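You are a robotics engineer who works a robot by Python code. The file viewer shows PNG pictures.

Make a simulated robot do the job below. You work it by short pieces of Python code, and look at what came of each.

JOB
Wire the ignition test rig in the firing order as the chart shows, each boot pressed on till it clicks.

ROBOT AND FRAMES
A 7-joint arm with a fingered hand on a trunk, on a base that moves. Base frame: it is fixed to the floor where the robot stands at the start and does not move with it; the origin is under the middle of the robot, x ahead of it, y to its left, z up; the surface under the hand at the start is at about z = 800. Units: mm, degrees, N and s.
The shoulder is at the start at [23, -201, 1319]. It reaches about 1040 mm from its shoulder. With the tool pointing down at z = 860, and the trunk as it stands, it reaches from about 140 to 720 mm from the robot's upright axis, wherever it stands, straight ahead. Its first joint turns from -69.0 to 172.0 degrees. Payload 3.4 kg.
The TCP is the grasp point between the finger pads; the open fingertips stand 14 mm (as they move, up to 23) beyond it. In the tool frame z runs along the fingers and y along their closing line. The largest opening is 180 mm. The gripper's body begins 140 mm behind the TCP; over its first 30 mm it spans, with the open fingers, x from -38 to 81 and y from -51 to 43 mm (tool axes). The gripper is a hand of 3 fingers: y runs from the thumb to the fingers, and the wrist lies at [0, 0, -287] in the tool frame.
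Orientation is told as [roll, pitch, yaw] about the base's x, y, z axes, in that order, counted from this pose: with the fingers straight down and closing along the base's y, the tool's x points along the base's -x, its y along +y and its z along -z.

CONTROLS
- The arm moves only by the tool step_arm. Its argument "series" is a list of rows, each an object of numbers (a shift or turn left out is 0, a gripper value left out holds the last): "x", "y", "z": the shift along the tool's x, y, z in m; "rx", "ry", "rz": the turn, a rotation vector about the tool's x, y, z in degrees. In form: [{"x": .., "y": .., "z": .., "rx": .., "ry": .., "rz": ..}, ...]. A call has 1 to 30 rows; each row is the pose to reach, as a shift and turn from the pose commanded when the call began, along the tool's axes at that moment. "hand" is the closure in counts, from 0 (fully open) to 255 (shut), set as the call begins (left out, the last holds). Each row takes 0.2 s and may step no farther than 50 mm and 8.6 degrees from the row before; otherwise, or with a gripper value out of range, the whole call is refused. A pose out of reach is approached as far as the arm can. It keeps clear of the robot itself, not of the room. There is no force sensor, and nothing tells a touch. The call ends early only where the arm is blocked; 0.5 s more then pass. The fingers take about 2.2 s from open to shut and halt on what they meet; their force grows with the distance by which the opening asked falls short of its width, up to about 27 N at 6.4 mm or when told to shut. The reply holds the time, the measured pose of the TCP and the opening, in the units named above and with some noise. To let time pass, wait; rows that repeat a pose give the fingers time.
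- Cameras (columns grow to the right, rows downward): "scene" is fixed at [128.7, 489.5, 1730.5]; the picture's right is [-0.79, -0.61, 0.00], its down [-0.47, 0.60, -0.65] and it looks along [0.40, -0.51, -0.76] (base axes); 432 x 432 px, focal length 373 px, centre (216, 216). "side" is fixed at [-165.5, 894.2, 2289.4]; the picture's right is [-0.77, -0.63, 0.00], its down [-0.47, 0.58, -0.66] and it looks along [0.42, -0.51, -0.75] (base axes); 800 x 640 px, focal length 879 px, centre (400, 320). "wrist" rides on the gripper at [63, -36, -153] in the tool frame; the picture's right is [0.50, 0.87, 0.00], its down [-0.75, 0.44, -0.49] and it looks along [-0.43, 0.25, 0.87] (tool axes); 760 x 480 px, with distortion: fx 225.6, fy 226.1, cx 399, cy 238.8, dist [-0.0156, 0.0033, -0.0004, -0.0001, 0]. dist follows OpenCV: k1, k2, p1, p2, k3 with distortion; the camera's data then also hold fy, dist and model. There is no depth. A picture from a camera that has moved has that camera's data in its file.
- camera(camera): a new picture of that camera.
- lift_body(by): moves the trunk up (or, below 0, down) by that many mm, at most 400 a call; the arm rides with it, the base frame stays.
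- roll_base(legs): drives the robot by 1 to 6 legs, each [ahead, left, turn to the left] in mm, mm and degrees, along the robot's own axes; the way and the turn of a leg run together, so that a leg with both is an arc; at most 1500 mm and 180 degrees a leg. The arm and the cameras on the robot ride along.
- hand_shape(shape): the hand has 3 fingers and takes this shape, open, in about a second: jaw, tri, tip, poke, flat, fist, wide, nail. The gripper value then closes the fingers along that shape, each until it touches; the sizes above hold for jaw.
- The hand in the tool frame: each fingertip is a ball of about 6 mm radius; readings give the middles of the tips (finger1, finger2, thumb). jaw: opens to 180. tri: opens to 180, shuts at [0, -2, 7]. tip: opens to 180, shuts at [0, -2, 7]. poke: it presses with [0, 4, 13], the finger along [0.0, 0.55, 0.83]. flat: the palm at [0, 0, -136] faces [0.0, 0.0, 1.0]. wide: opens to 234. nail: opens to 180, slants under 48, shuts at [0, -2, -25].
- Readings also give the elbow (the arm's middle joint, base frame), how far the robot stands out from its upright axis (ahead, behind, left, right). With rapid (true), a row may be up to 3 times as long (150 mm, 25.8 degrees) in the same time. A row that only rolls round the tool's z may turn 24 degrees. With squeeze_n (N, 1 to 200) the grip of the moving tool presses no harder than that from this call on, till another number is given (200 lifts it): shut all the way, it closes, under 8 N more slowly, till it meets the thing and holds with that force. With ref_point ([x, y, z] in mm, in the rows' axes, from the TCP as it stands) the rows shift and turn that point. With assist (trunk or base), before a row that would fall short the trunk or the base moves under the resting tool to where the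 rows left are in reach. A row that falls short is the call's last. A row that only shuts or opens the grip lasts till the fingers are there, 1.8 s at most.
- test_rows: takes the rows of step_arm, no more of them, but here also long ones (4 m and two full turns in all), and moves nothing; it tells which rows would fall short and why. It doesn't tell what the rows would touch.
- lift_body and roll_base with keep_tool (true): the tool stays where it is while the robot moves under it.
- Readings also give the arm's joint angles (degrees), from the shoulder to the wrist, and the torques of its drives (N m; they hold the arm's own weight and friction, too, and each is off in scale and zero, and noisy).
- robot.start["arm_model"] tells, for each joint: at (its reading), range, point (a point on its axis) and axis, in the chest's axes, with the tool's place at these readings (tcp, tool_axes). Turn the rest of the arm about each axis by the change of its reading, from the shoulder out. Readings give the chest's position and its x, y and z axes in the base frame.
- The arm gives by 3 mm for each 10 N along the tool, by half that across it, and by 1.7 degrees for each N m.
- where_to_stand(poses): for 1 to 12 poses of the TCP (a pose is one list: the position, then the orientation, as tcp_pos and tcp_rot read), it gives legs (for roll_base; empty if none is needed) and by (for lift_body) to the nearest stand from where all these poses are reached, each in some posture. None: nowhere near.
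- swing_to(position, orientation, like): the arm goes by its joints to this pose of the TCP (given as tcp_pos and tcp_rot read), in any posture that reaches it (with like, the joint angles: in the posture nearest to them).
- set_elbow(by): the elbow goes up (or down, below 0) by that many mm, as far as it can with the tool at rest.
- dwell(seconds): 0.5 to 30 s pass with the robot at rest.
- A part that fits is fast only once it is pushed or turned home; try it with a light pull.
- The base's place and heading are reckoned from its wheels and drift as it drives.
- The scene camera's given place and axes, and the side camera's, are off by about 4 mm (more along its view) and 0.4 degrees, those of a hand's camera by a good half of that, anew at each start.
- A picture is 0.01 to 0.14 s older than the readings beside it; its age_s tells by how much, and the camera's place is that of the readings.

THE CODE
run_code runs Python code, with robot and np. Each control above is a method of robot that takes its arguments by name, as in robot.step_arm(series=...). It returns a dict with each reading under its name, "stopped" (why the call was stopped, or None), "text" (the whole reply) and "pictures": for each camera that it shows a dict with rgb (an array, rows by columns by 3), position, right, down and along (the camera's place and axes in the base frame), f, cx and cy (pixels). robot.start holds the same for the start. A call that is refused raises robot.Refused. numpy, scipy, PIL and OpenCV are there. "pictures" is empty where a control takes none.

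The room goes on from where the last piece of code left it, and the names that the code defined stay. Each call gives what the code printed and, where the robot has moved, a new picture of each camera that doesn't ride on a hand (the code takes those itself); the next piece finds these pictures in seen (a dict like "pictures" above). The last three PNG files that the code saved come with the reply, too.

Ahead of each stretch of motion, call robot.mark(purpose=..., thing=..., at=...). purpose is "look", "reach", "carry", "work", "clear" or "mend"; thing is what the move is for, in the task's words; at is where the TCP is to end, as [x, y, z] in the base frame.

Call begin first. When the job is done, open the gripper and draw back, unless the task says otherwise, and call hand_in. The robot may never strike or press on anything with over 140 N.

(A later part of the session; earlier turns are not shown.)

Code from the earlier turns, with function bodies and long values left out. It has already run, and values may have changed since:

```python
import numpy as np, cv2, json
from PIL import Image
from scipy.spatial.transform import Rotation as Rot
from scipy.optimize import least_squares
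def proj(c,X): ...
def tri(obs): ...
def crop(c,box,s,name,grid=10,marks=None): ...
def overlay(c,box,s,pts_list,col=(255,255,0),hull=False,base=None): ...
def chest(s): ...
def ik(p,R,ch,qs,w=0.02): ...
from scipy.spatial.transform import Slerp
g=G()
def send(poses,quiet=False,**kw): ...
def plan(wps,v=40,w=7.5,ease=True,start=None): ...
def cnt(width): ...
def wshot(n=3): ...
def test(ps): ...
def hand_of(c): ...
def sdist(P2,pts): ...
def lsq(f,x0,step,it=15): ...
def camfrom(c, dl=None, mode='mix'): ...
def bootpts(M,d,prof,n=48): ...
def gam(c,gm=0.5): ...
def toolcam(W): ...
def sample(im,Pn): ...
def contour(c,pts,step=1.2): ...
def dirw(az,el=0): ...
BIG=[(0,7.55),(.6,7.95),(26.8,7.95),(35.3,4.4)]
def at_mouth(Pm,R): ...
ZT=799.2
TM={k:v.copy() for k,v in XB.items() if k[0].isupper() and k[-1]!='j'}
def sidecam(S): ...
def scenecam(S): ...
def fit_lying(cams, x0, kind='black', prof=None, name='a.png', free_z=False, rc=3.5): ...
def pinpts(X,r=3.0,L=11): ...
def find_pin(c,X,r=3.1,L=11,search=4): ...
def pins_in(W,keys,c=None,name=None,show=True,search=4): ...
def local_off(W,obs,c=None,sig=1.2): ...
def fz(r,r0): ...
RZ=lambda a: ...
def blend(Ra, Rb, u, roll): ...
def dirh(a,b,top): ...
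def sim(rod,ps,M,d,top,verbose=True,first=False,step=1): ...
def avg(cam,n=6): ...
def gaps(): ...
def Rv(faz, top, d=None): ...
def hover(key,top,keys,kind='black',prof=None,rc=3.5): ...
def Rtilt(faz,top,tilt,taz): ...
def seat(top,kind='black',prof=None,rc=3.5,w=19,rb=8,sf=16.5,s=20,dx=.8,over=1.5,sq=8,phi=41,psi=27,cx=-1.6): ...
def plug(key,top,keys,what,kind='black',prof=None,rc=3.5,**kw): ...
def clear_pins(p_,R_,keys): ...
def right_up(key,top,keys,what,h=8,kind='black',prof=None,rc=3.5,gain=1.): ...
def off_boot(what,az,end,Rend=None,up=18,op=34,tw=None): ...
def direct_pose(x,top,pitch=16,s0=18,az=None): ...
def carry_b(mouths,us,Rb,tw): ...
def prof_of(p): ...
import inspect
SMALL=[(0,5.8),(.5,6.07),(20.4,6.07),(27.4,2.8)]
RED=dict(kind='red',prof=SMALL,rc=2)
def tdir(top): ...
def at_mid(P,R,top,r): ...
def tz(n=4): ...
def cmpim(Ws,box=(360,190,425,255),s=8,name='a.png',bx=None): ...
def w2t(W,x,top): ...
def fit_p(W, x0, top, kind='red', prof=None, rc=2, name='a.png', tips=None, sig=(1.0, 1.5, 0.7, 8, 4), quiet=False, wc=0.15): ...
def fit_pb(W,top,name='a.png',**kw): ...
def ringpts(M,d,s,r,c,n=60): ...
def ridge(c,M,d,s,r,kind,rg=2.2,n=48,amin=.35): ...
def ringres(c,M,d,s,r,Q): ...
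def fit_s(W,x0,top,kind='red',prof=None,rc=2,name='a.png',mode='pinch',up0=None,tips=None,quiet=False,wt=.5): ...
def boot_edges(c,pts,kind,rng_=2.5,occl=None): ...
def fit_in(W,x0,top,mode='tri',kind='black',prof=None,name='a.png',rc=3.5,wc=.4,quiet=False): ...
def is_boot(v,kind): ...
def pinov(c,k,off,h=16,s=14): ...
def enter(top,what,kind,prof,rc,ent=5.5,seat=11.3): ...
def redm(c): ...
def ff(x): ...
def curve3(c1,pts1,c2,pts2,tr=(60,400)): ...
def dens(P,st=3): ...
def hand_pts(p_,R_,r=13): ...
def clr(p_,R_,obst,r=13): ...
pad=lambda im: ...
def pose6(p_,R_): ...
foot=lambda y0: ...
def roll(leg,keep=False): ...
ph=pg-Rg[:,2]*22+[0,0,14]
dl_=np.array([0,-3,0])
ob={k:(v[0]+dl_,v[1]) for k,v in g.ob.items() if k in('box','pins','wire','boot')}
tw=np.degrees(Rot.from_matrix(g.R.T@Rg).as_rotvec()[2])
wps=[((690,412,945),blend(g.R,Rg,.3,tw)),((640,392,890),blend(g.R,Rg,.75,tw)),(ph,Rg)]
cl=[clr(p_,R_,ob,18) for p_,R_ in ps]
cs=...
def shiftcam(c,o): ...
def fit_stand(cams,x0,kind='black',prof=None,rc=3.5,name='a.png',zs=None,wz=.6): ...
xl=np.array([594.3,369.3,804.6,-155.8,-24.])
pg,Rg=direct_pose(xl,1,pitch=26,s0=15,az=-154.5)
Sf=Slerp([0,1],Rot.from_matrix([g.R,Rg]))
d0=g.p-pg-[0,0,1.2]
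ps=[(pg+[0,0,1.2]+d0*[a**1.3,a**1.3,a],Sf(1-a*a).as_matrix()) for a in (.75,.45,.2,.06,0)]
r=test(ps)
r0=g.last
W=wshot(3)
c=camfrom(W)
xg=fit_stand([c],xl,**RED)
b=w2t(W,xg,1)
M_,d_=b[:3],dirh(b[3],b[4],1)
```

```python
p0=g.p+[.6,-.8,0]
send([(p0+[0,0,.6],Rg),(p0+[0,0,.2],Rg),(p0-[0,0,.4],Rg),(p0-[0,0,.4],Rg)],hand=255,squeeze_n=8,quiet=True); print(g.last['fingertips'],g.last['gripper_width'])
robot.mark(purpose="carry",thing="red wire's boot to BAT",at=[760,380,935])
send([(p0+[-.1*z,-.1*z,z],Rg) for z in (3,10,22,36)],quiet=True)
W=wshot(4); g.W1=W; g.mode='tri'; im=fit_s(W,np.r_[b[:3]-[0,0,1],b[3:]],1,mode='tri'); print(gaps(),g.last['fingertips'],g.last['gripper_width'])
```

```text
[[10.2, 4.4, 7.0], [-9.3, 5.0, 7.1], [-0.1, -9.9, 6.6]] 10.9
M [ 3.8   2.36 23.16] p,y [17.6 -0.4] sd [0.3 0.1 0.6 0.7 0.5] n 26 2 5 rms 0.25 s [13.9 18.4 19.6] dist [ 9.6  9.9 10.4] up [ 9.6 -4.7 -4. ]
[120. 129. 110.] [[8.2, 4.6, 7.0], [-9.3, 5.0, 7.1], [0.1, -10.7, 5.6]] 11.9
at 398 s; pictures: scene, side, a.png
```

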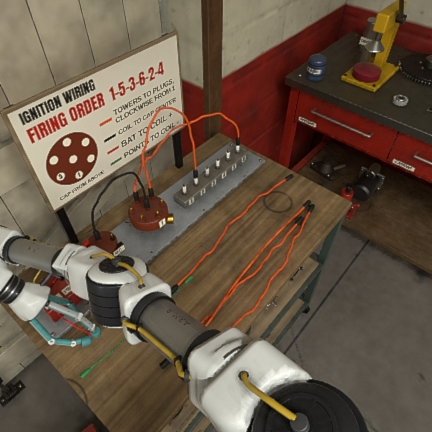

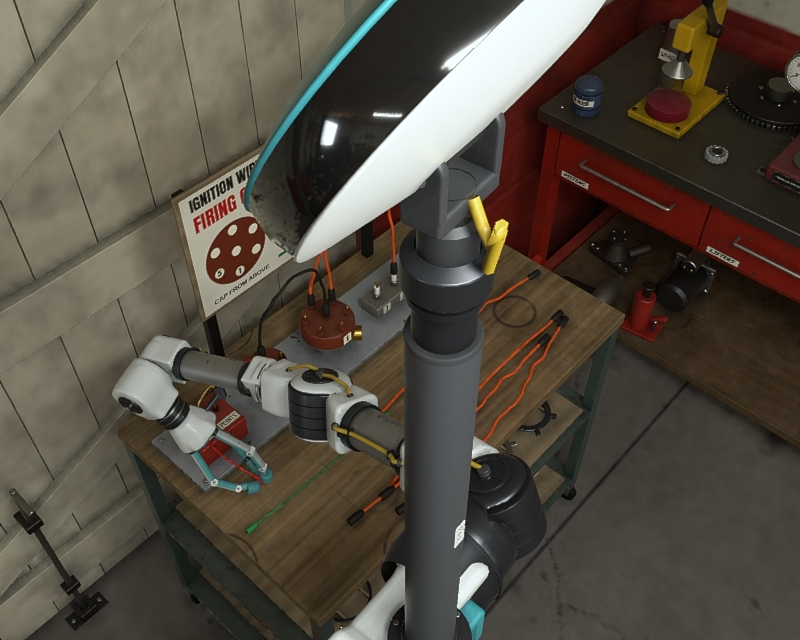

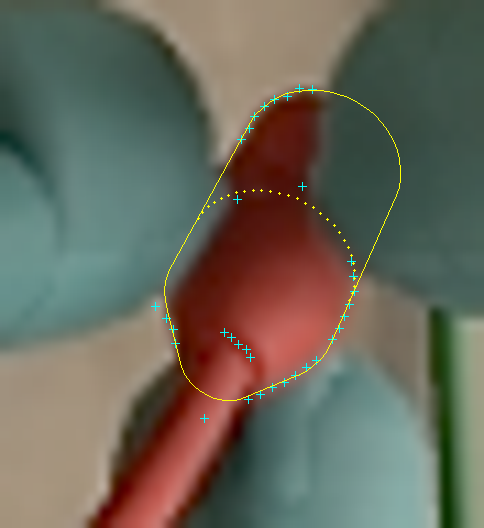

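```python
Rb=Rv(195,1); Rb=Rot.from_rotvec(np.cross([0,0,1.],dirw(10))*np.radians(14)).as_matrix()@Rb; print((Rb@g.d).round(2))
tw=np.degrees(Rot.from_matrix(g.R.T@Rb).as_rotvec()[2])
wps=carry_b([(580,345,940),(556,305,1020),(525,276,1035),(515,270,1025)],[.25,.6,.95,1],Rb,tw); ps=plan(wps,26,6)
q=np.array(g.last['joint angles']); ch=chest(g.last)
for p_,R_ in ps: q,e=ik(p_,R_,ch,q)
print(len(ps),q.round(),e); r=test(ps)
if 'every row' in r['text']:
    send(ps); W=wshot(2); c=camfrom(W); im=fit_s(W,g.bx,1,mode='tri',name='b.png'); print(gaps()); crop(gam(c,.7),(0,0,760,480),2,'a.png',grid=50)
```

```text
[-0.24 -0.04 -0.97]
14 [ 76.  73. -71. 108. -92.  92.  79.] 0.00037657863951969715
every row is in reach
fingertips at the last pose, as now bent (base frame): [[509.0, 266.0, 1041.0], [521.0, 279.0, 1042.0], [526.0, 261.0, 1043.0]]
t 401.8 pos [ 518.8  266.9 1048.5] err [ 0.7 -3.1  0.1] rot [0.3 0.1 0.2] w 12.0 stop None
  q [86.6, 72.9, -83.0, 108.6, -89.8, 89.5, 79.7] tau [15.54, -0.03, 9.5, 1.57, 1.08, -0.23, 0.07] elbow [228.0, 31.2, 1316.3] tips [[9.2, 3.4, 6.0], [-9.5, 4.4, 6.9], [0.1, -10.7, 5.6]] chest [76.0, 584.5, 1320.4]
M [ 3.7   1.7  23.14] p,y [17.2 -0.4] sd [0.3 0.2 0.6 0.9 0.5] n 21 3 2 rms 0.2 s [14.7 18.6 19.4] dist [10.5 10.   9.8] up [10.4 -4.8 -3.7]
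[126. 129. 105.]
at 402 s; pictures: scene, side, b.png, a.png
```

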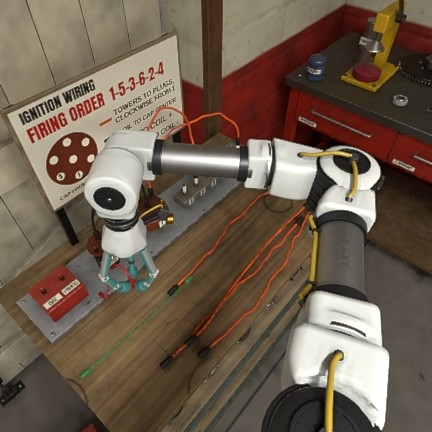

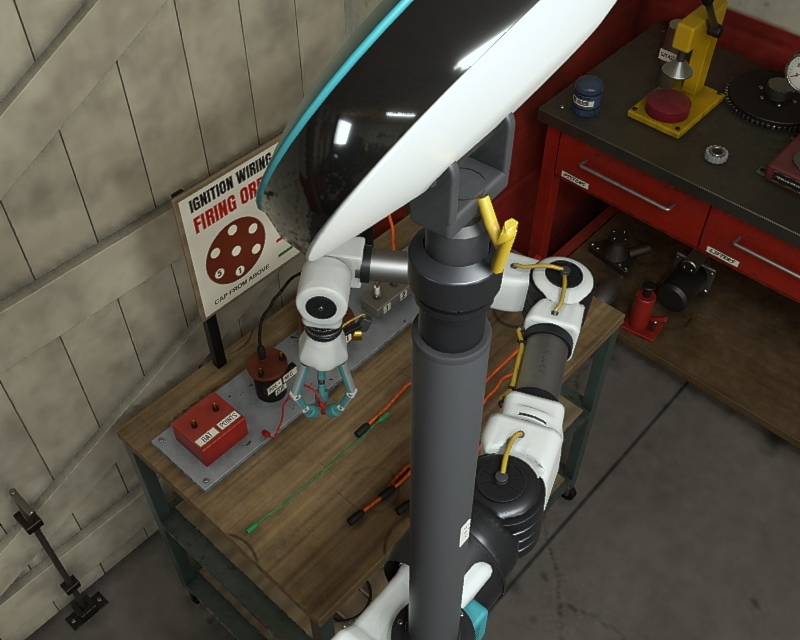

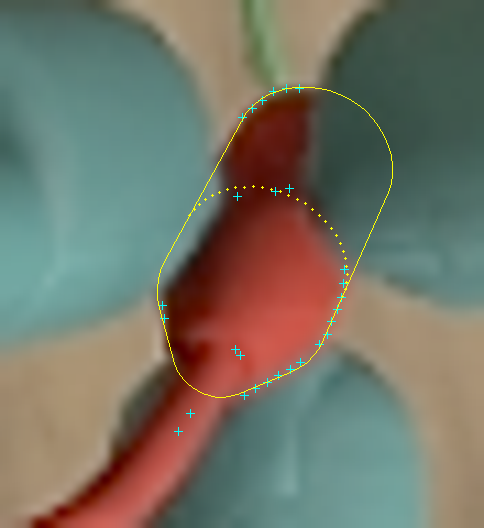

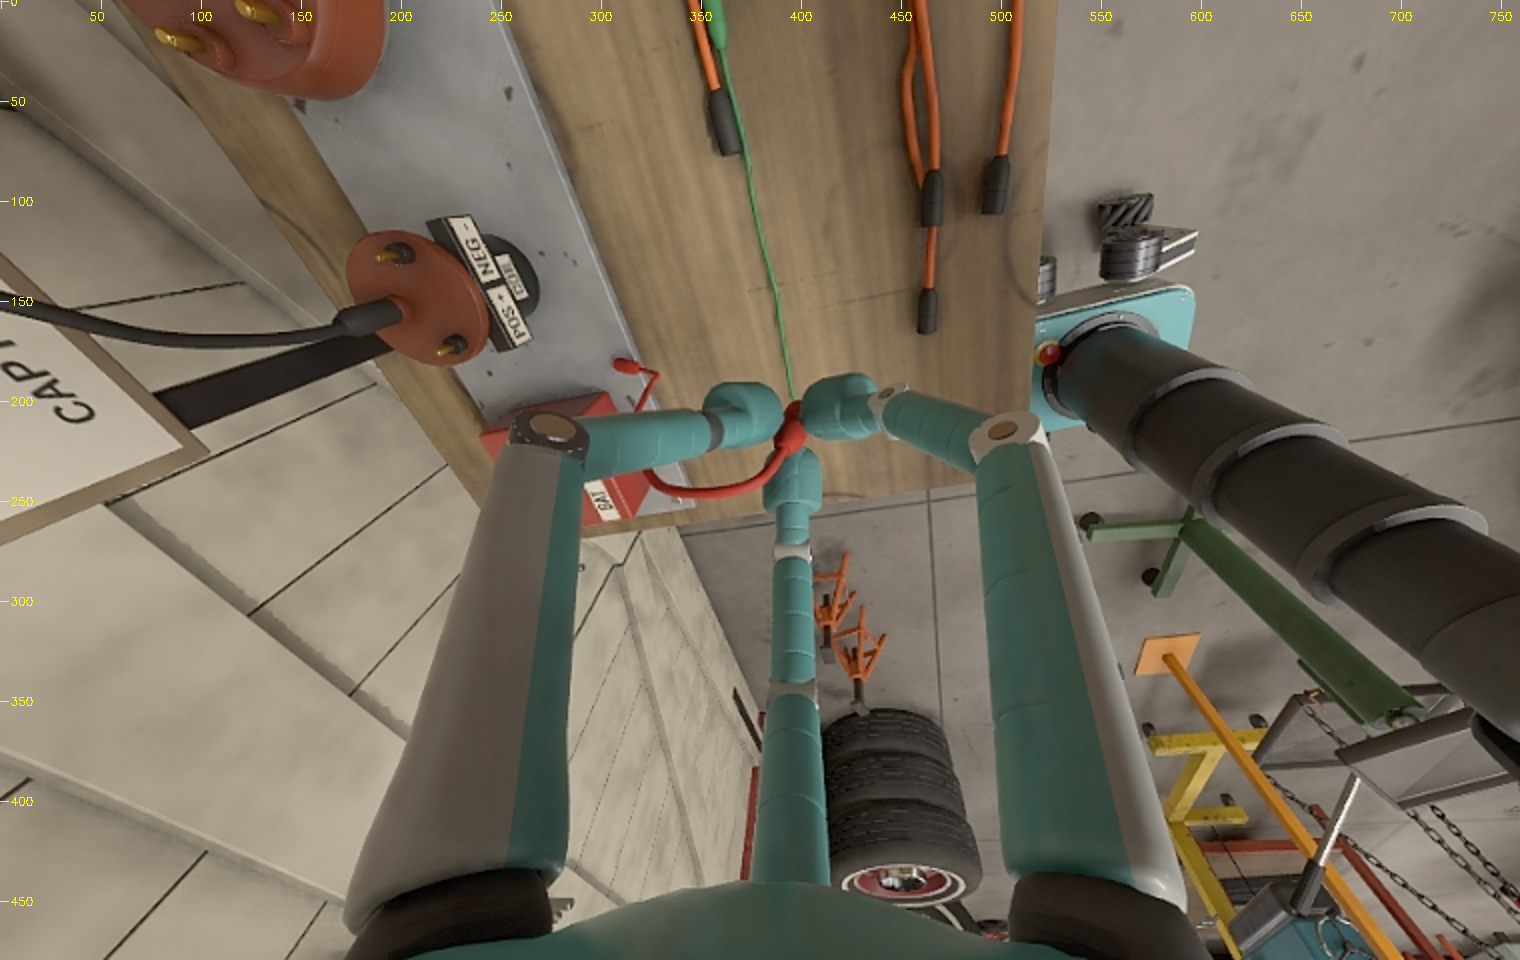

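```python
W=wshot(4); c=camfrom(W); S=avg('side',6); cs=sidecam(S); Sc=avg('scene',6); cc=scenecam(Sc); g.off=np.array([-1,-4.5,0])
a=crop(gam(cs,.7),(245,365,345,450),8,None,grid=10); b=crop(gam(c,.7),(290,160,410,255),7,None,grid=10)
H=max(a.shape[0],b.shape[0]); pad=lambda im:np.pad(im,((0,H-im.shape[0]),(0,0),(0,0)))
Image.fromarray(np.hstack([pad(a),pad(b)])).save('a.png'); print((W['tp']-W['cp']).round(1),g.last['robot x, y, heading'])
obs,ims=pins_in(W,['CN','CP','T5','T3'],c,search=6); print(local_off(W,obs,c,sig=4))
```

```text
[ 0.7 -3.1  0.1] [70.0, 595.3, -0.7]
  CN [-0.51 -4.53] 0.83 -0.21;  T5 [-2.53 -7.34] 0.73 -0.07;  T3 [-2.96 -6.2 ] 0.96 -0.27;
[-2.66416584 -3.96941382  0.47567584]
at 402 s; pictures: a.png
```

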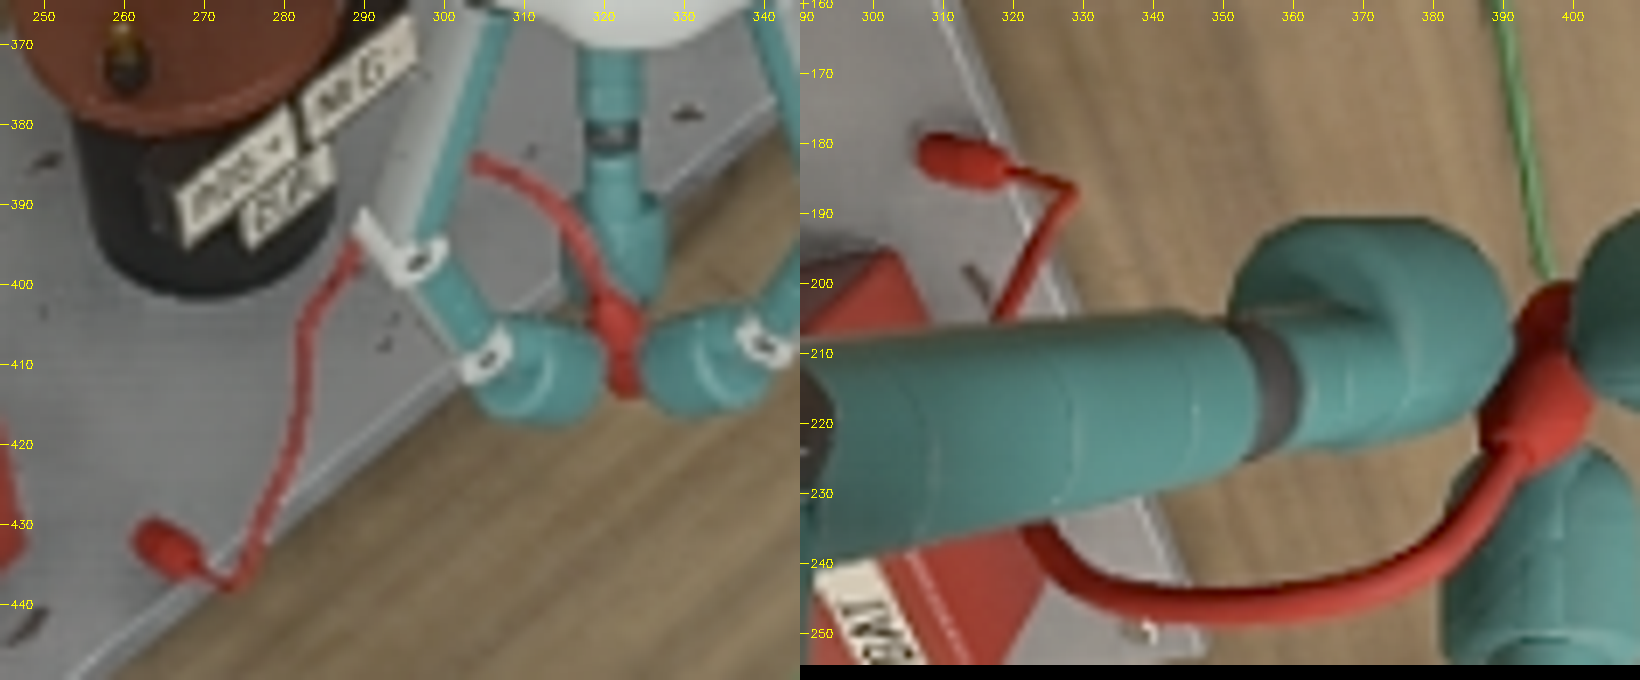

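```python
g.off=np.array([-2.3,-4.3,0]); cs2=shiftcam(cs,g.off)
m,e=tri([(c,(309,181.5)),(cs2,(263,431.3))]); t_,e2=tri([(c,(318.5,183.7)),(cs2,(269,435.5))]); k_,e3=tri([(c,(328.5,187.5)),(cs2,(274.5,437))]); print(m.round(1),e,t_.round(1),e2,k_.round(),e3)
print(curve3(c,[(325,195),(319,204),(324,235),(335,245),(355,246),(375,242),(387,232)],cs2,[(274.5,437),(278,429),(281,421),(282.5,411),(283,404),(288,397),(295,388),(304,384.5),(311,388),(317,394),(321,402)],(100,400)).round())
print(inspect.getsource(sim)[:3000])
```

```text
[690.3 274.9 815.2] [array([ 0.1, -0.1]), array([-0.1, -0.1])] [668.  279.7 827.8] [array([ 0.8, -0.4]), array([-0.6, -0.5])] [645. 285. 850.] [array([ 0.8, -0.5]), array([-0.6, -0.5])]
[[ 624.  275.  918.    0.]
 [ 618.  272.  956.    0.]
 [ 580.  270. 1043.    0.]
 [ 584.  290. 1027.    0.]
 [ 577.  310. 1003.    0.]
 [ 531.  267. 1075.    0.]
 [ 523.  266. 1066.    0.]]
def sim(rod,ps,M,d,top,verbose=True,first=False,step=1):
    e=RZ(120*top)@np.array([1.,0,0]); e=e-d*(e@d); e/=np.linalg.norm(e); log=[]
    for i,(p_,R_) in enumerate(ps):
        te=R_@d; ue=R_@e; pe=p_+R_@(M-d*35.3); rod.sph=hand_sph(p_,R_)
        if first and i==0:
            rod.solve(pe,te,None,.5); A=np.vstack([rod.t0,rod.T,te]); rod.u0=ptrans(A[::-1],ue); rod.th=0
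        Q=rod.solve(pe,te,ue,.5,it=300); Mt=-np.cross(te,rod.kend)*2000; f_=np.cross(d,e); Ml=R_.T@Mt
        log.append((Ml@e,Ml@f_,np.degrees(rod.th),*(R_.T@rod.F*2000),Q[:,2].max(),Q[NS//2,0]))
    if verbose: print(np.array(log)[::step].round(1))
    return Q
at 402 s; pictures: none, as the robot has not moved
```

```python
Rb=Rv(102,1); tw=93
wps=carry_b([(528,285,1060),(570,328,1066),(622,350,1058)],[.15,.62,1],Rb,tw); ps=plan(wps,22,7)
q=np.array(g.last['joint angles']); ch=chest(g.last)
for p_,R_ in ps: q,e=ik(p_,R_,ch,q)
ps2=plan([at_mouth(m_,Rb) for m_ in ((660,358,1015),(725,368,962),TM['BAT']+g.off+[0,0,28])],24,7,start=ps[-1]); print(len(ps),q.round(),e)
for p_,R_ in ps2+[at_mouth(TM['BAT']+g.off-[0,0,22],Rb)]: q,e=ik(p_,R_,ch,q)
print(q.round(),e); r=test(ps+ps2)
if 'every row' in r['text']:
    send(ps); W=wshot(2); c=camfrom(W); S=avg('side',3); cs=sidecam(S); crop(gam(c,.7),(150,60,650,420),2,'a.png',grid=50)
```

```text
16 [  79.   42.  -66.   88. -113.  113.  170.] 40.81290211292689
[  68.   19.  -61.   49. -137.   94.  160.] 0.0009653945749373928
would fall short: row 14, 15, 16, 17, 18, 19 (row 14: joint 6, 7 at its end (1 is at the shoulder); short by 5.0 mm and 3.0 degrees; another posture of the arm reaches the last pose; with assist the robot looks for a place from which the rows are in reach)
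fingertips at the last pose, as now bent (base frame): [[770.0, 382.0, 930.0], [782.0, 369.0, 935.0], [764.0, 366.0, 936.0]]
at 402 s; pictures: scene, side
```

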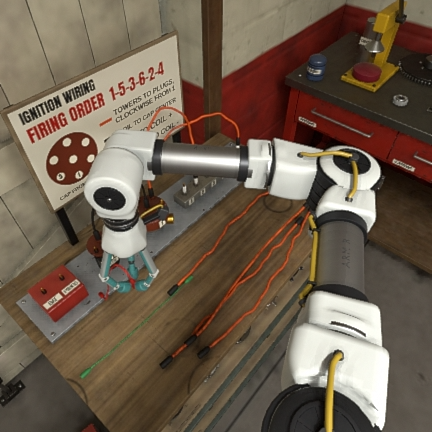

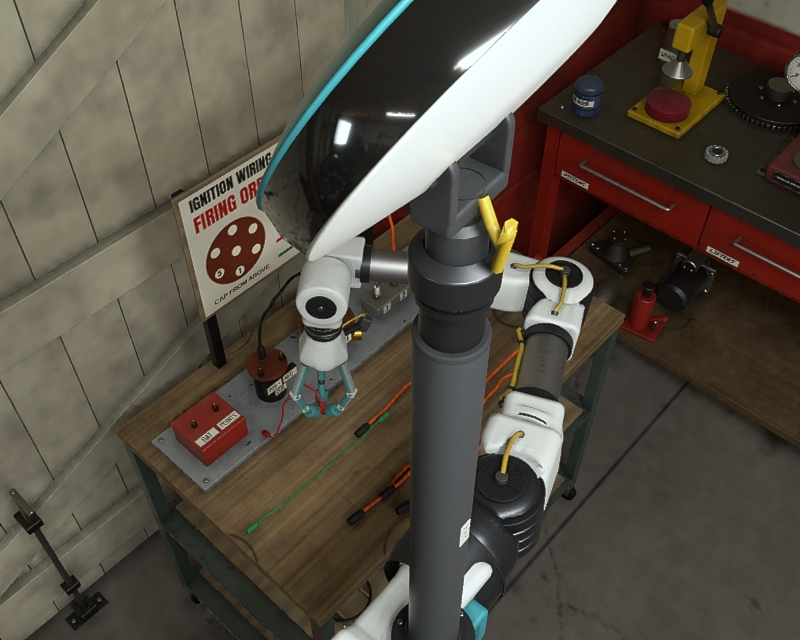

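```python
Rm_=Rtilt(128,1,8,150); Rb=Rv(112,1)
wps=carry_b([(522,284,1056),(542,315,1062),(566,335,1056)],[.2,.7,1],Rm_,67); ps=plan(wps,22,7)
ps2=plan([at_mouth(m_,blend(Rm_,Rb,u_,16)) for m_,u_ in (((620,346,1020),.1),((715,364,966),.55),(TM['BAT']+g.off+[0,0,28],1))],24,7,start=ps[-1])
q=np.array(g.last['joint angles']); ch=chest(g.last)
for i,(p_,R_) in enumerate(ps+ps2):
    q,e=ik(p_,R_,ch,q)
    if i%3==0: print(q.round(),round(e,1))
r=test(ps+ps2)
if 'every row' in r['text']:
    send(ps); W=wshot(2); c=camfrom(W); S=avg('side',3); cs=sidecam(S); crop(gam(c,.7),(150,60,650,420),2,'a.png',grid=50)
```

```text
[ 87.  72. -83. 108. -90.  91.  84.] 0.0
[ 90.  68. -82. 109. -90.  94. 107.] 0.0
[ 91.  65. -82. 109. -92.  95. 130.] 0.0
[ 91.  60. -82. 107. -95.  95. 152.] 0.0
[ 90.  57. -83. 104. -96.  95. 158.] 0.0
[  88.   50.  -85.   94. -100.   92.  157.] 0.0
[  87.   41.  -87.   81. -104.   90.  158.] 0.0
[  85.   31.  -89.   66. -109.   88.  159.] 0.0
[  83.   25.  -90.   55. -111.   86.  159.] 0.0
every row is in reach
fingertips at the last pose, as now bent (base frame): [[768.0, 381.0, 930.0], [782.0, 371.0, 935.0], [766.0, 365.0, 936.0]]
t 404.6 pos [ 566.7  331.8 1079.1] err [ 0.7 -1.9 -0.4] rot [ 0.4 -0.1  0.3] w 12.0 stop None
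  q [89.8, 58.9, -81.1, 106.7, -96.0, 95.9, 158.0] tau [20.31, -0.21, 9.49, 1.7, 0.92, -0.22, 0.12] elbow [310.9, 72.3, 1327.7] tips [[9.2, 3.4, 6.0], [-9.5, 4.4, 6.9], [0.1, -10.7, 5.6]] chest [76.7, 584.8, 1322.6]
at 405 s; pictures: scene, side, a.png
```

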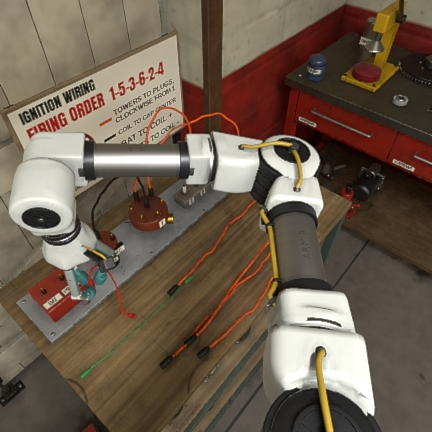

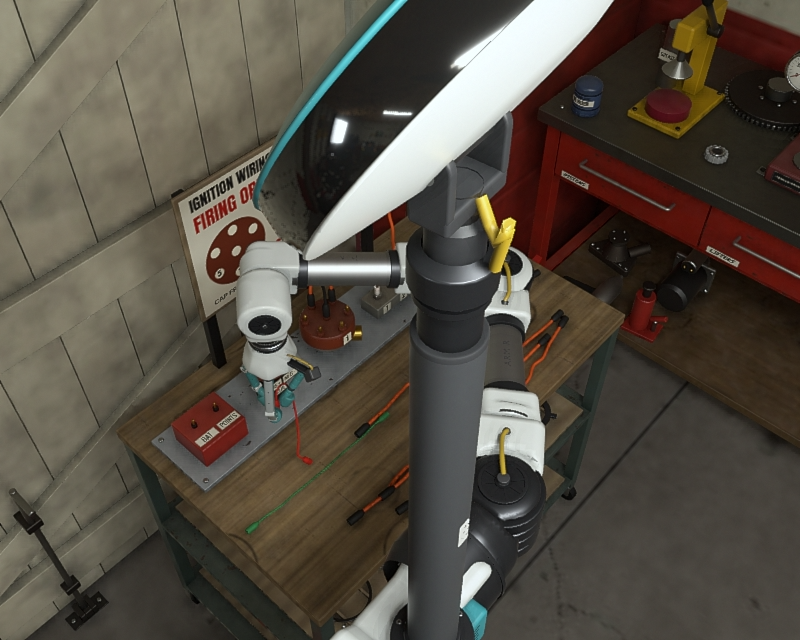

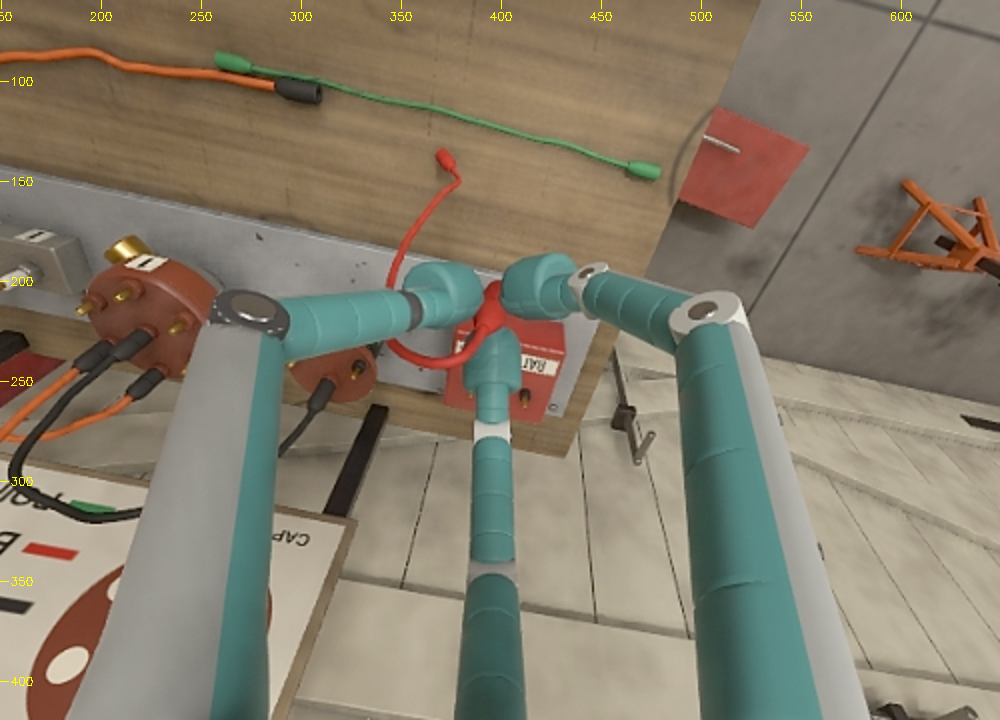

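```python
cs2=shiftcam(cs,g.off); print(tri([(c,(370.5,136)),(cs2,(309.5,461.5))]),tri([(c,(374.5,144)),(cs2,(303,457.5))]))
send(ps2)
g.mode='tri'; ok=hover('BAT',1,['BAT','PTS','CP','CN'],**RED)
c=camfrom(g.W); Image.fromarray(np.hstack([pinov(c,k,g.off) for k in('BAT','PTS','CP')])).save('b.png'); crop(gam(c,.7),(150,20,650,420),2,'a.png',grid=50);
```

```text
(array([573.92229653, 264.17783567, 804.77926162]), [array([-0.4, -0.5]), array([-0.5,  0. ])]) (array([580.05197774, 274.82738769, 826.06620554]), [array([-0.6, -0.9]), array([-0.8, -0. ])])
t 407.7 pos [771.8 374.2 938.9] err [ 0.4 -1.4 -0.1] rot [ 0.1 -0.2  0.2] w 11.1 stop None
  q [82.1, 25.6, -88.1, 57.1, -112.8, 86.6, 159.9] tau [30.98, -0.62, 8.32, 2.06, 0.8, -0.07, 0.11] elbow [447.2, 248.1, 1274.9] tips [[10.1, 4.3, 7.2], [-9.5, 4.4, 6.9], [0.1, -10.7, 5.6]] chest [77.8, 588.0, 1324.0]
M [ 6.9   0.7  23.71] p,y [21.8 -7.4] sd [1.  0.8 0.6 2.5 2.7] n 14 1 3 rms 0.24 s [13.7 21.5 20.1] dist [10.4 10.2 10. ] up [10.4 -5.2 -4. ]
  CP [-1.02  1.26] 0.93 -0.04;  CN [-2.02  0.82] 0.86 -0.12;
off [0.05 0.64 2.24] mouth-target [-5.1  -4.71 24.48] axis [-0.14   0.027 -0.99 ] gaps [122. 125. 112.] w 11.1
Traceback (most recent call last):
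  File "code207", line 3, in <module>
    g.mode='tri'; ok=hover('BAT',1,['BAT','PTS','CP','CN'],**RED)
                     ~~~~~^^^^^^^^^^^^^^^^^^^^^^^^^^^^^^^^^^^^^^^
  File "code130", line 6, in hover
    a_=crop(gam(W,.85),(250,90,550,330),2,None,grid=0,marks=proj(c,[TM[k]+off for k in keys])); Image.fromarray(np.hstack([a_,im])).save('h.png')
                                                                                                                ~~~~~~~~~^^^^^^^^^
ValueError: all the input array dimensions except for the concatenation axis must match exactly, but along dimension 0, the array at index 0 has size 480 and the array at index 1 has size 528
at 408 s; pictures: scene, side
```

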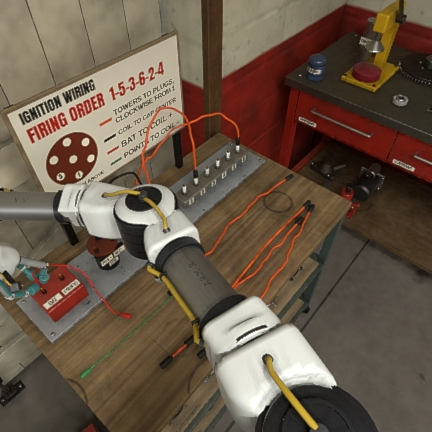

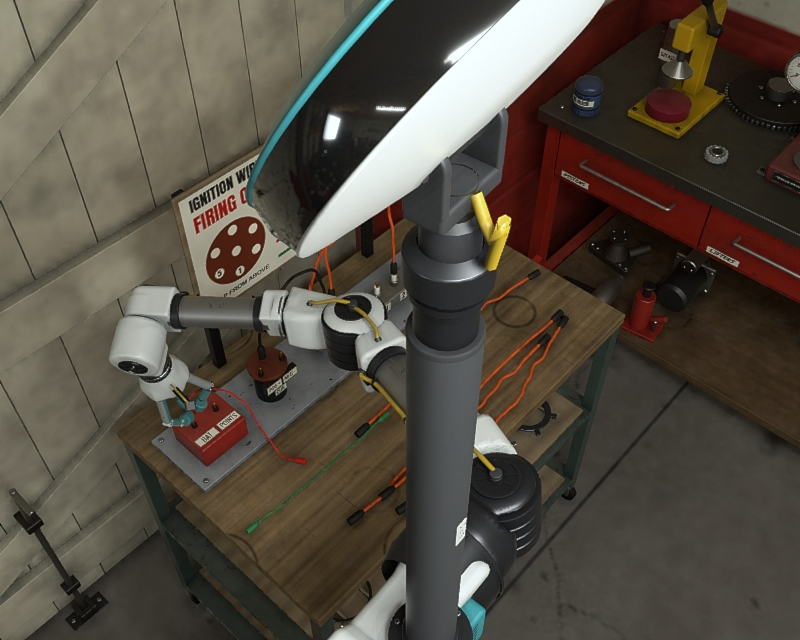

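```python
W=wshot(8); g.W=W; c=camfrom(W); g.off=np.array([-1.5,-3.5,.5])
crop(gam(c,.7),(200,60,560,330),4,'a.png',grid=20,marks=proj(c,[TM[k]+g.off for k in('BAT','PTS','CP','CN')]))
bxo=np.array([3.7,1.9,23.14,17.3,-.4]); ct=toolcam(W); box=(375,175,425,235)
Image.fromarray(np.hstack([crop(gam(ct,.7),box,14,None),overlay(ct,box,14,[bootpts(bxo[:3],dirh(*bxo[3:],1),SMALL)],hull=True,base=crop(gam(ct,.7),box,14,None))])).save('b.png')
```

```text
at 408 s; pictures: a.png, b.png
```

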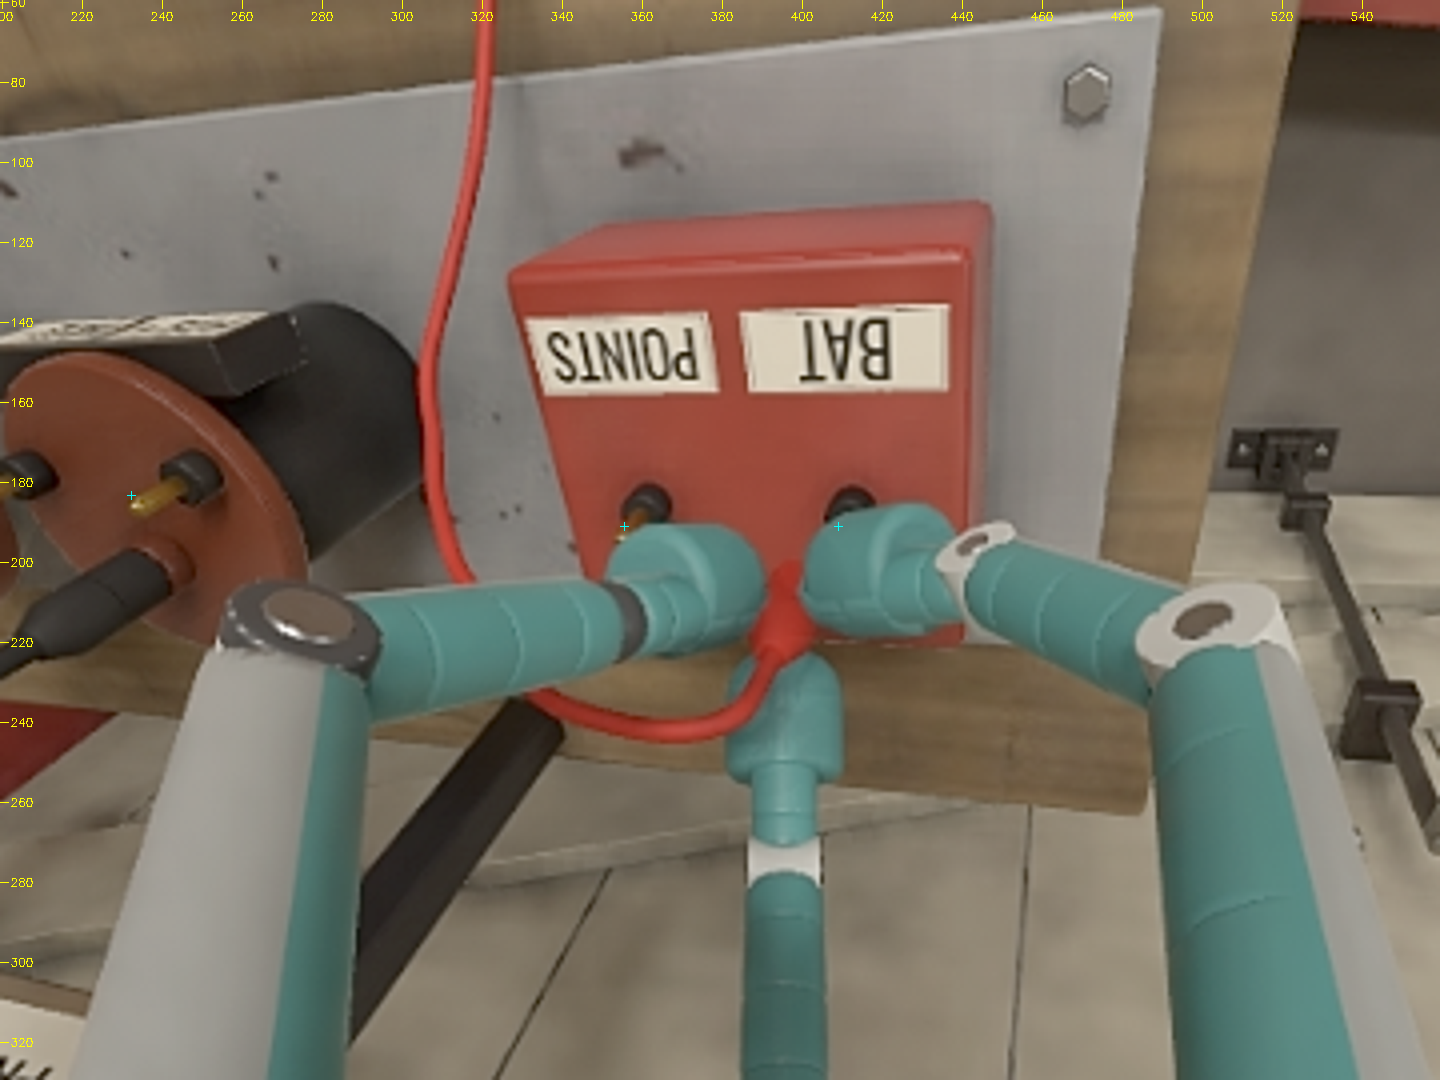

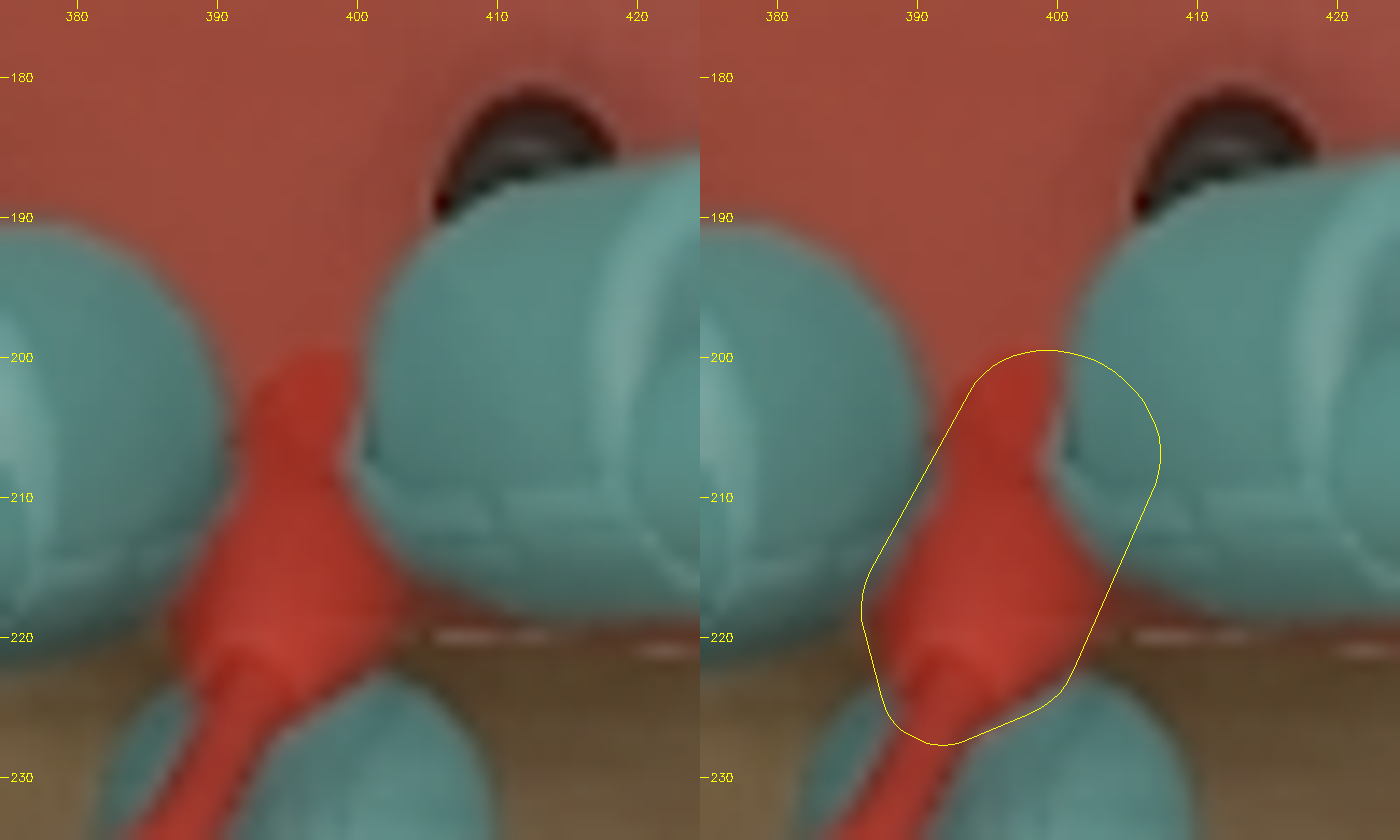

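```python
def base_edges(c,pts,rg=2.5):
    im=c['rgb'].astype(np.float32); Pn,Nn=contour(c,pts,.8); t=np.arange(-rg-1.5,rg+1.51,.2); V=sample(im,Pn[:,None]+t[None,:,None]*Nn[:,None]); out=[]
    for p,n,v in zip(Pn,Nn,V):
        y=v[:,0]; gr=y[4:]-y[:-4]; tt=t[2:-2]; k=np.argmax(gr*(np.abs(tt)<=rg))
        if gr[k]<8 or abs(tt[k])>=rg-.1: continue
        vi=sample(im,(p+n*(tt[k]-1.6))[None])[0]; vo=sample(im,(p+n*(tt[k]+1.8))[None])[0]
        if vi[0]>vo[0]*.55 or vi[1]>vi[0]+5 or vo[0]<1.55*vo[1]: continue
        sl=slice(max(k-4,0),k+5); w=np.clip(gr[sl]-gr[k]*.6,0,None); out.append(p+n*(w@tt[sl]/w.sum()))
    return np.array(out).reshape(-1,2)
def basepts(X,b): return bootpts(X-[0,0,b[1]],[0,0,1.],[(0,b[0]),(b[2]-b[1],b[0])])
def find_base(c,X,b,rgs=(4,2,1.2)):
    sh=np.zeros(2)
    for rg in rgs:
        c2=dict(c); c2['cx']=c['cx']+sh[0]; c2['cy']=c['cy']+sh[1]; E=base_edges(c2,basepts(X,b),rg)
        if len(E)<7: return None
        H=proj(c,basepts(X,b)); sh=least_squares(lambda s:sdist(H+s,E),sh,loss='soft_l1',f_scale=.3,diff_step=None,x_scale=1,jac='3-point').x if False else lsq(lambda s:(lambda r:np.sign(r)*np.sqrt(np.log1p((r/.4)**2))*.4)(sdist(H+s,E)),sh,np.array([.1,.1]),8)[0]
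    return proj(c,X)+sh,E
data=[]
for nm,Wk,o0,keys in (('W5',g.W5,[.9,-3.2,-.7],['CN','PTS']),('W6',g.W6,[.5,-2.3,-.8],['CN','CP','PTS']),('W3',g.W3,[.8,-3,-.7],['CN','PTS']),('now',W,[0,0,1.5],['CP','CN'])):
    ck=camfrom(Wk)
    for k in keys:
        f=find_pin(ck,TM[k]+o0,2.1,9,4)
        if f is None: print(nm,k,'no pin'); continue
        c2=dict(ck); sh=f[0]-proj(ck,TM[k]+o0); c2['cx']+=sh[0]; c2['cy']+=sh[1]; E=base_edges(c2,basepts(TM[k]+o0,(5.7,11.3,19.5)),3.5); data.append((nm,k,c2,TM[k]+o0,E,f[1]))
def fb(b,sel): return np.concatenate([sdist(proj(c2,basepts(X,b)),E) for nm,k,c2,X,E,_ in data if k in sel and len(E)])
BB={}
for sel in (('CN','CP'),('PTS',)):
    b,r_=lsq(lambda b:(lambda r:np.sign(r)*np.sqrt(np.log1p((r/.5)**2))*.5)(fb(b,sel)),np.array([5.7,11.3,19.5]),np.array([.1,.1,.1]),10); print(sel,b.round(2),r_.std().round(2)); BB[sel[0]]=b
ims=[]
for nm,k,c2,X,E,sc_ in data:
    b=BB['PTS' if k=='PTS' else 'CN']; q=proj(c2,X-[0,0,10]); box=[int(q[0])-16,int(q[1])-16,int(q[0])+16,int(q[1])+16]; print(nm,k,len(E),round(sc_,2))
    ims.append(overlay(c2,box,8,[pinpts(X,2.1,11),basepts(X,b)],hull=True,base=crop(gam(c2,.7),box,8,None,grid=0,marks=E if len(E) else None)))
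while len(ims)%5: ims.append(ims[0]*0)
Image.fromarray(np.vstack([np.hstack(ims[i:i+5]) for i in range(0,len(ims),5)])).save('a.png')
```

```text
W6 CN no pin
W6 CP no pin
W6 PTS no pin
('CN', 'CP') [ 5.73 11.8  19.68] 0.35
('PTS',) [ 5.58 12.56 20.48] 0.32
W5 CN 42 1.0
W5 PTS 15 0.62
W3 CN 52 0.91
W3 PTS 34 0.62
now CP 44 0.9
now CN 36 0.9
at 408 s; pictures: a.png
```

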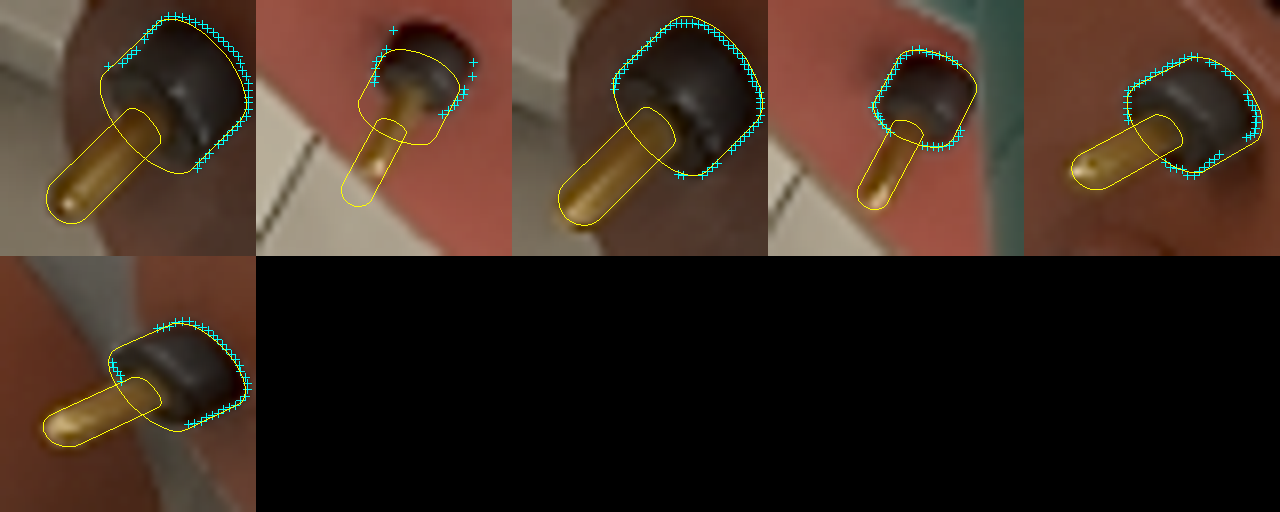

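```python
BS=(5.7,11.8,19.7); SM4=['CP','CN','PTS','BAT']
def bases_in(c,keys,o0,show=True):
    out={}; ims=[]
    for k in keys:
        X=TM[k]+o0; q=proj(c,X-[0,0,14])
        if not(12<q[0]<748 and 12<q[1]<468) or (X-c['position'])@c['along']<30: continue
        f=find_base(c,X,BS)
        if f is None: continue
        out[k]=(f[0]-proj(c,X),f[1]); c2=dict(c); c2['cx']=c['cx']+out[k][0][0]; c2['cy']=c['cy']+out[k][0][1]
        box=[int(q[0])-16,int(q[1])-16,int(q[0])+16,int(q[1])+16]; ims.append(overlay(c2,box,8,[pinpts(X,2.1,11),basepts(X,BS)],hull=True,base=crop(gam(c2,.7),box,8,None,grid=0,marks=f[1])))
        if show: print(' ',k,out[k][0].round(2),len(f[1]),end=';')
    if show: print()
    return out,ims
def solve_bases(c,B,key,o0,sig=(2.5,2.5,1.),pins=None):
    # shift + heading about the key pin; other pins may each be 0.5 mm off
    ks=list(B); oth=[k for k in ks if k!=key]; rob=lambda r,k:np.sign(r)*np.sqrt(np.log1p((r/k)**2))*k
    def P(v,k): return TM[key]+v[:3]+RZ(v[3])@(TM[k]-TM[key])+(v[4+3*oth.index(k):7+3*oth.index(k)] if k in oth else 0)
    def f(v): return np.concatenate([rob(sdist(proj(c,basepts(P(v,k),BS)),B[k][1]),.5)/.3/np.sqrt(max(len(B[k][1])/8,1)) for k in ks]+[(v[:3]-o0)/sig,[v[3]/.3],v[4:]/.5])
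    v,r_=lsq(f,np.r_[o0,np.zeros(1+3*len(oth))],np.full(4+3*len(oth),.05),10); return v[:3],v[3]
B,ims=bases_in(c,SM4,np.array([0,0,1.5])); Image.fromarray(np.hstack(ims)).save('a.png')
for sz in (.3,1,3): print(solve_bases(c,B,'BAT',np.array([-1,-2.5,0.]),(2.5,2.5,sz)))
print((TM['BAT']-c['position'])/np.linalg.norm(TM['BAT']-c['position']),(W['tp']-W['cp']).round(1),(hand_of(W)[0]-W['cp']).round(1))
print(W['rgb'][197:204,395].tolist())
```

```text
CP [-0.47  0.57] 47;  CN [-0.38 -0.07] 36;  PTS [-3.53  1.16] 33;  BAT [-3.99  2.75] 25;
(array([ 3.13005192, -4.65353863, -0.20124249]), np.float64(-0.6239757641193305))
(array([ 3.32242787, -4.81507039, -0.66830027]), np.float64(-0.6460958440265833))
(array([ 3.3928601 , -4.87491669, -0.84050235]), np.float64(-0.654157986582525))
[ 0.42792464 -0.23082916 -0.87384117] [ 0.4 -1.4 -0.1] [-1.5 -0.9  1. ]
[[123, 42, 30], [123, 41, 30], [126, 41, 30], [129, 37, 26], [130, 30, 20], [134, 29, 20], [136, 28, 19]]
at 408 s; pictures: a.png
```

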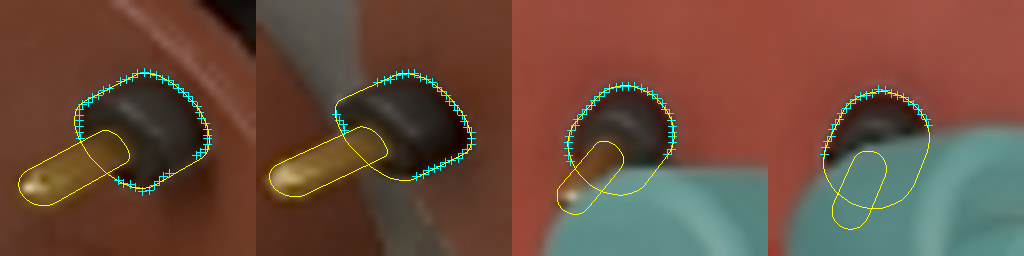

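```python
if 'boot_edges1' not in globals(): boot_edges1=boot_edges
def boot_edges(c,pts,kind,rng_=2.5,occl=None):
    E=boot_edges1(c,pts,kind,rng_,occl)
    if kind!='red' or 'dist' not in c: return E
    im=c['rgb'].astype(np.float32); Pn,Nn=contour(c,pts); t=np.arange(-rng_-2,rng_+2.01,.25); V=sample(im,Pn[:,None]+t[None,:,None]*Nn[:,None]); out=list(E.reshape(-1,2))
    for p,n,v in zip(Pn,Nn,V):
        y=(v[:,1]+v[:,2])/(v[:,0]+3); gc=y[4:]-y[:-4]; tt=t[2:-2]; ok=(np.abs(tt)<=rng_)&(y[4:]<1.1); k=np.argmax(gc*ok)
        if gc[k]<.04 or abs(tt[k])>=rng_-.1 or not ok[k]: continue
        vi=sample(im,(p+n*(tt[k]-1.6))[None])[0]; vo=sample(im,(p+n*(tt[k]+1.6))[None])[0]; v2=sample(im,(p+n*(tt[k]+2.8))[None])[0]
        if vi[0]<3.6*vi[1] or not(1.9*vo[1]<vo[0]<3.5*vo[1]) or not(1.8*v2[1]<v2[0]<3.5*v2[1]): continue
        sl=slice(max(k-3,0),k+4); w=np.clip(gc[sl]-gc[k]*.6,0,None); e=p+n*(w@tt[sl]/w.sum())
        if occl is not None and occl(e,False): continue
        out.append(e)
    return np.array(out)
im=fit_s(W,np.array([3.5,1.4,23.15,16.3,-.7]),1,mode='tri'); print(gaps())
g.off=solve_bases(c,B,'BAT',np.array([-1,-2.5,0.]),(2.5,2.5,.7))[0]; g.tgt=TM['BAT']+g.off; g.mo=(W['tp']+W['cp'])/2+W['tR']@g.M; print(g.off,g.mo-g.tgt,W['tR']@g.d)
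```

```text
M [ 2.84  1.12 23.91] p,y [11.3 -0.5] sd [0.3 0.2 0.7 1.  0.5] n 20 2 3 rms 0.31 s [14.8 18.5 19.5] dist [11.  10.4 10.1] up [11.  -5.5 -4.5]
[127. 121. 111.]
[ 3.2690341  -4.77005716 -0.53912892] [-4.88562138 -1.36871624 28.07628668] [ 0.0408952  -0.09529932 -0.99460828]
at 408 s; pictures: a.png
```

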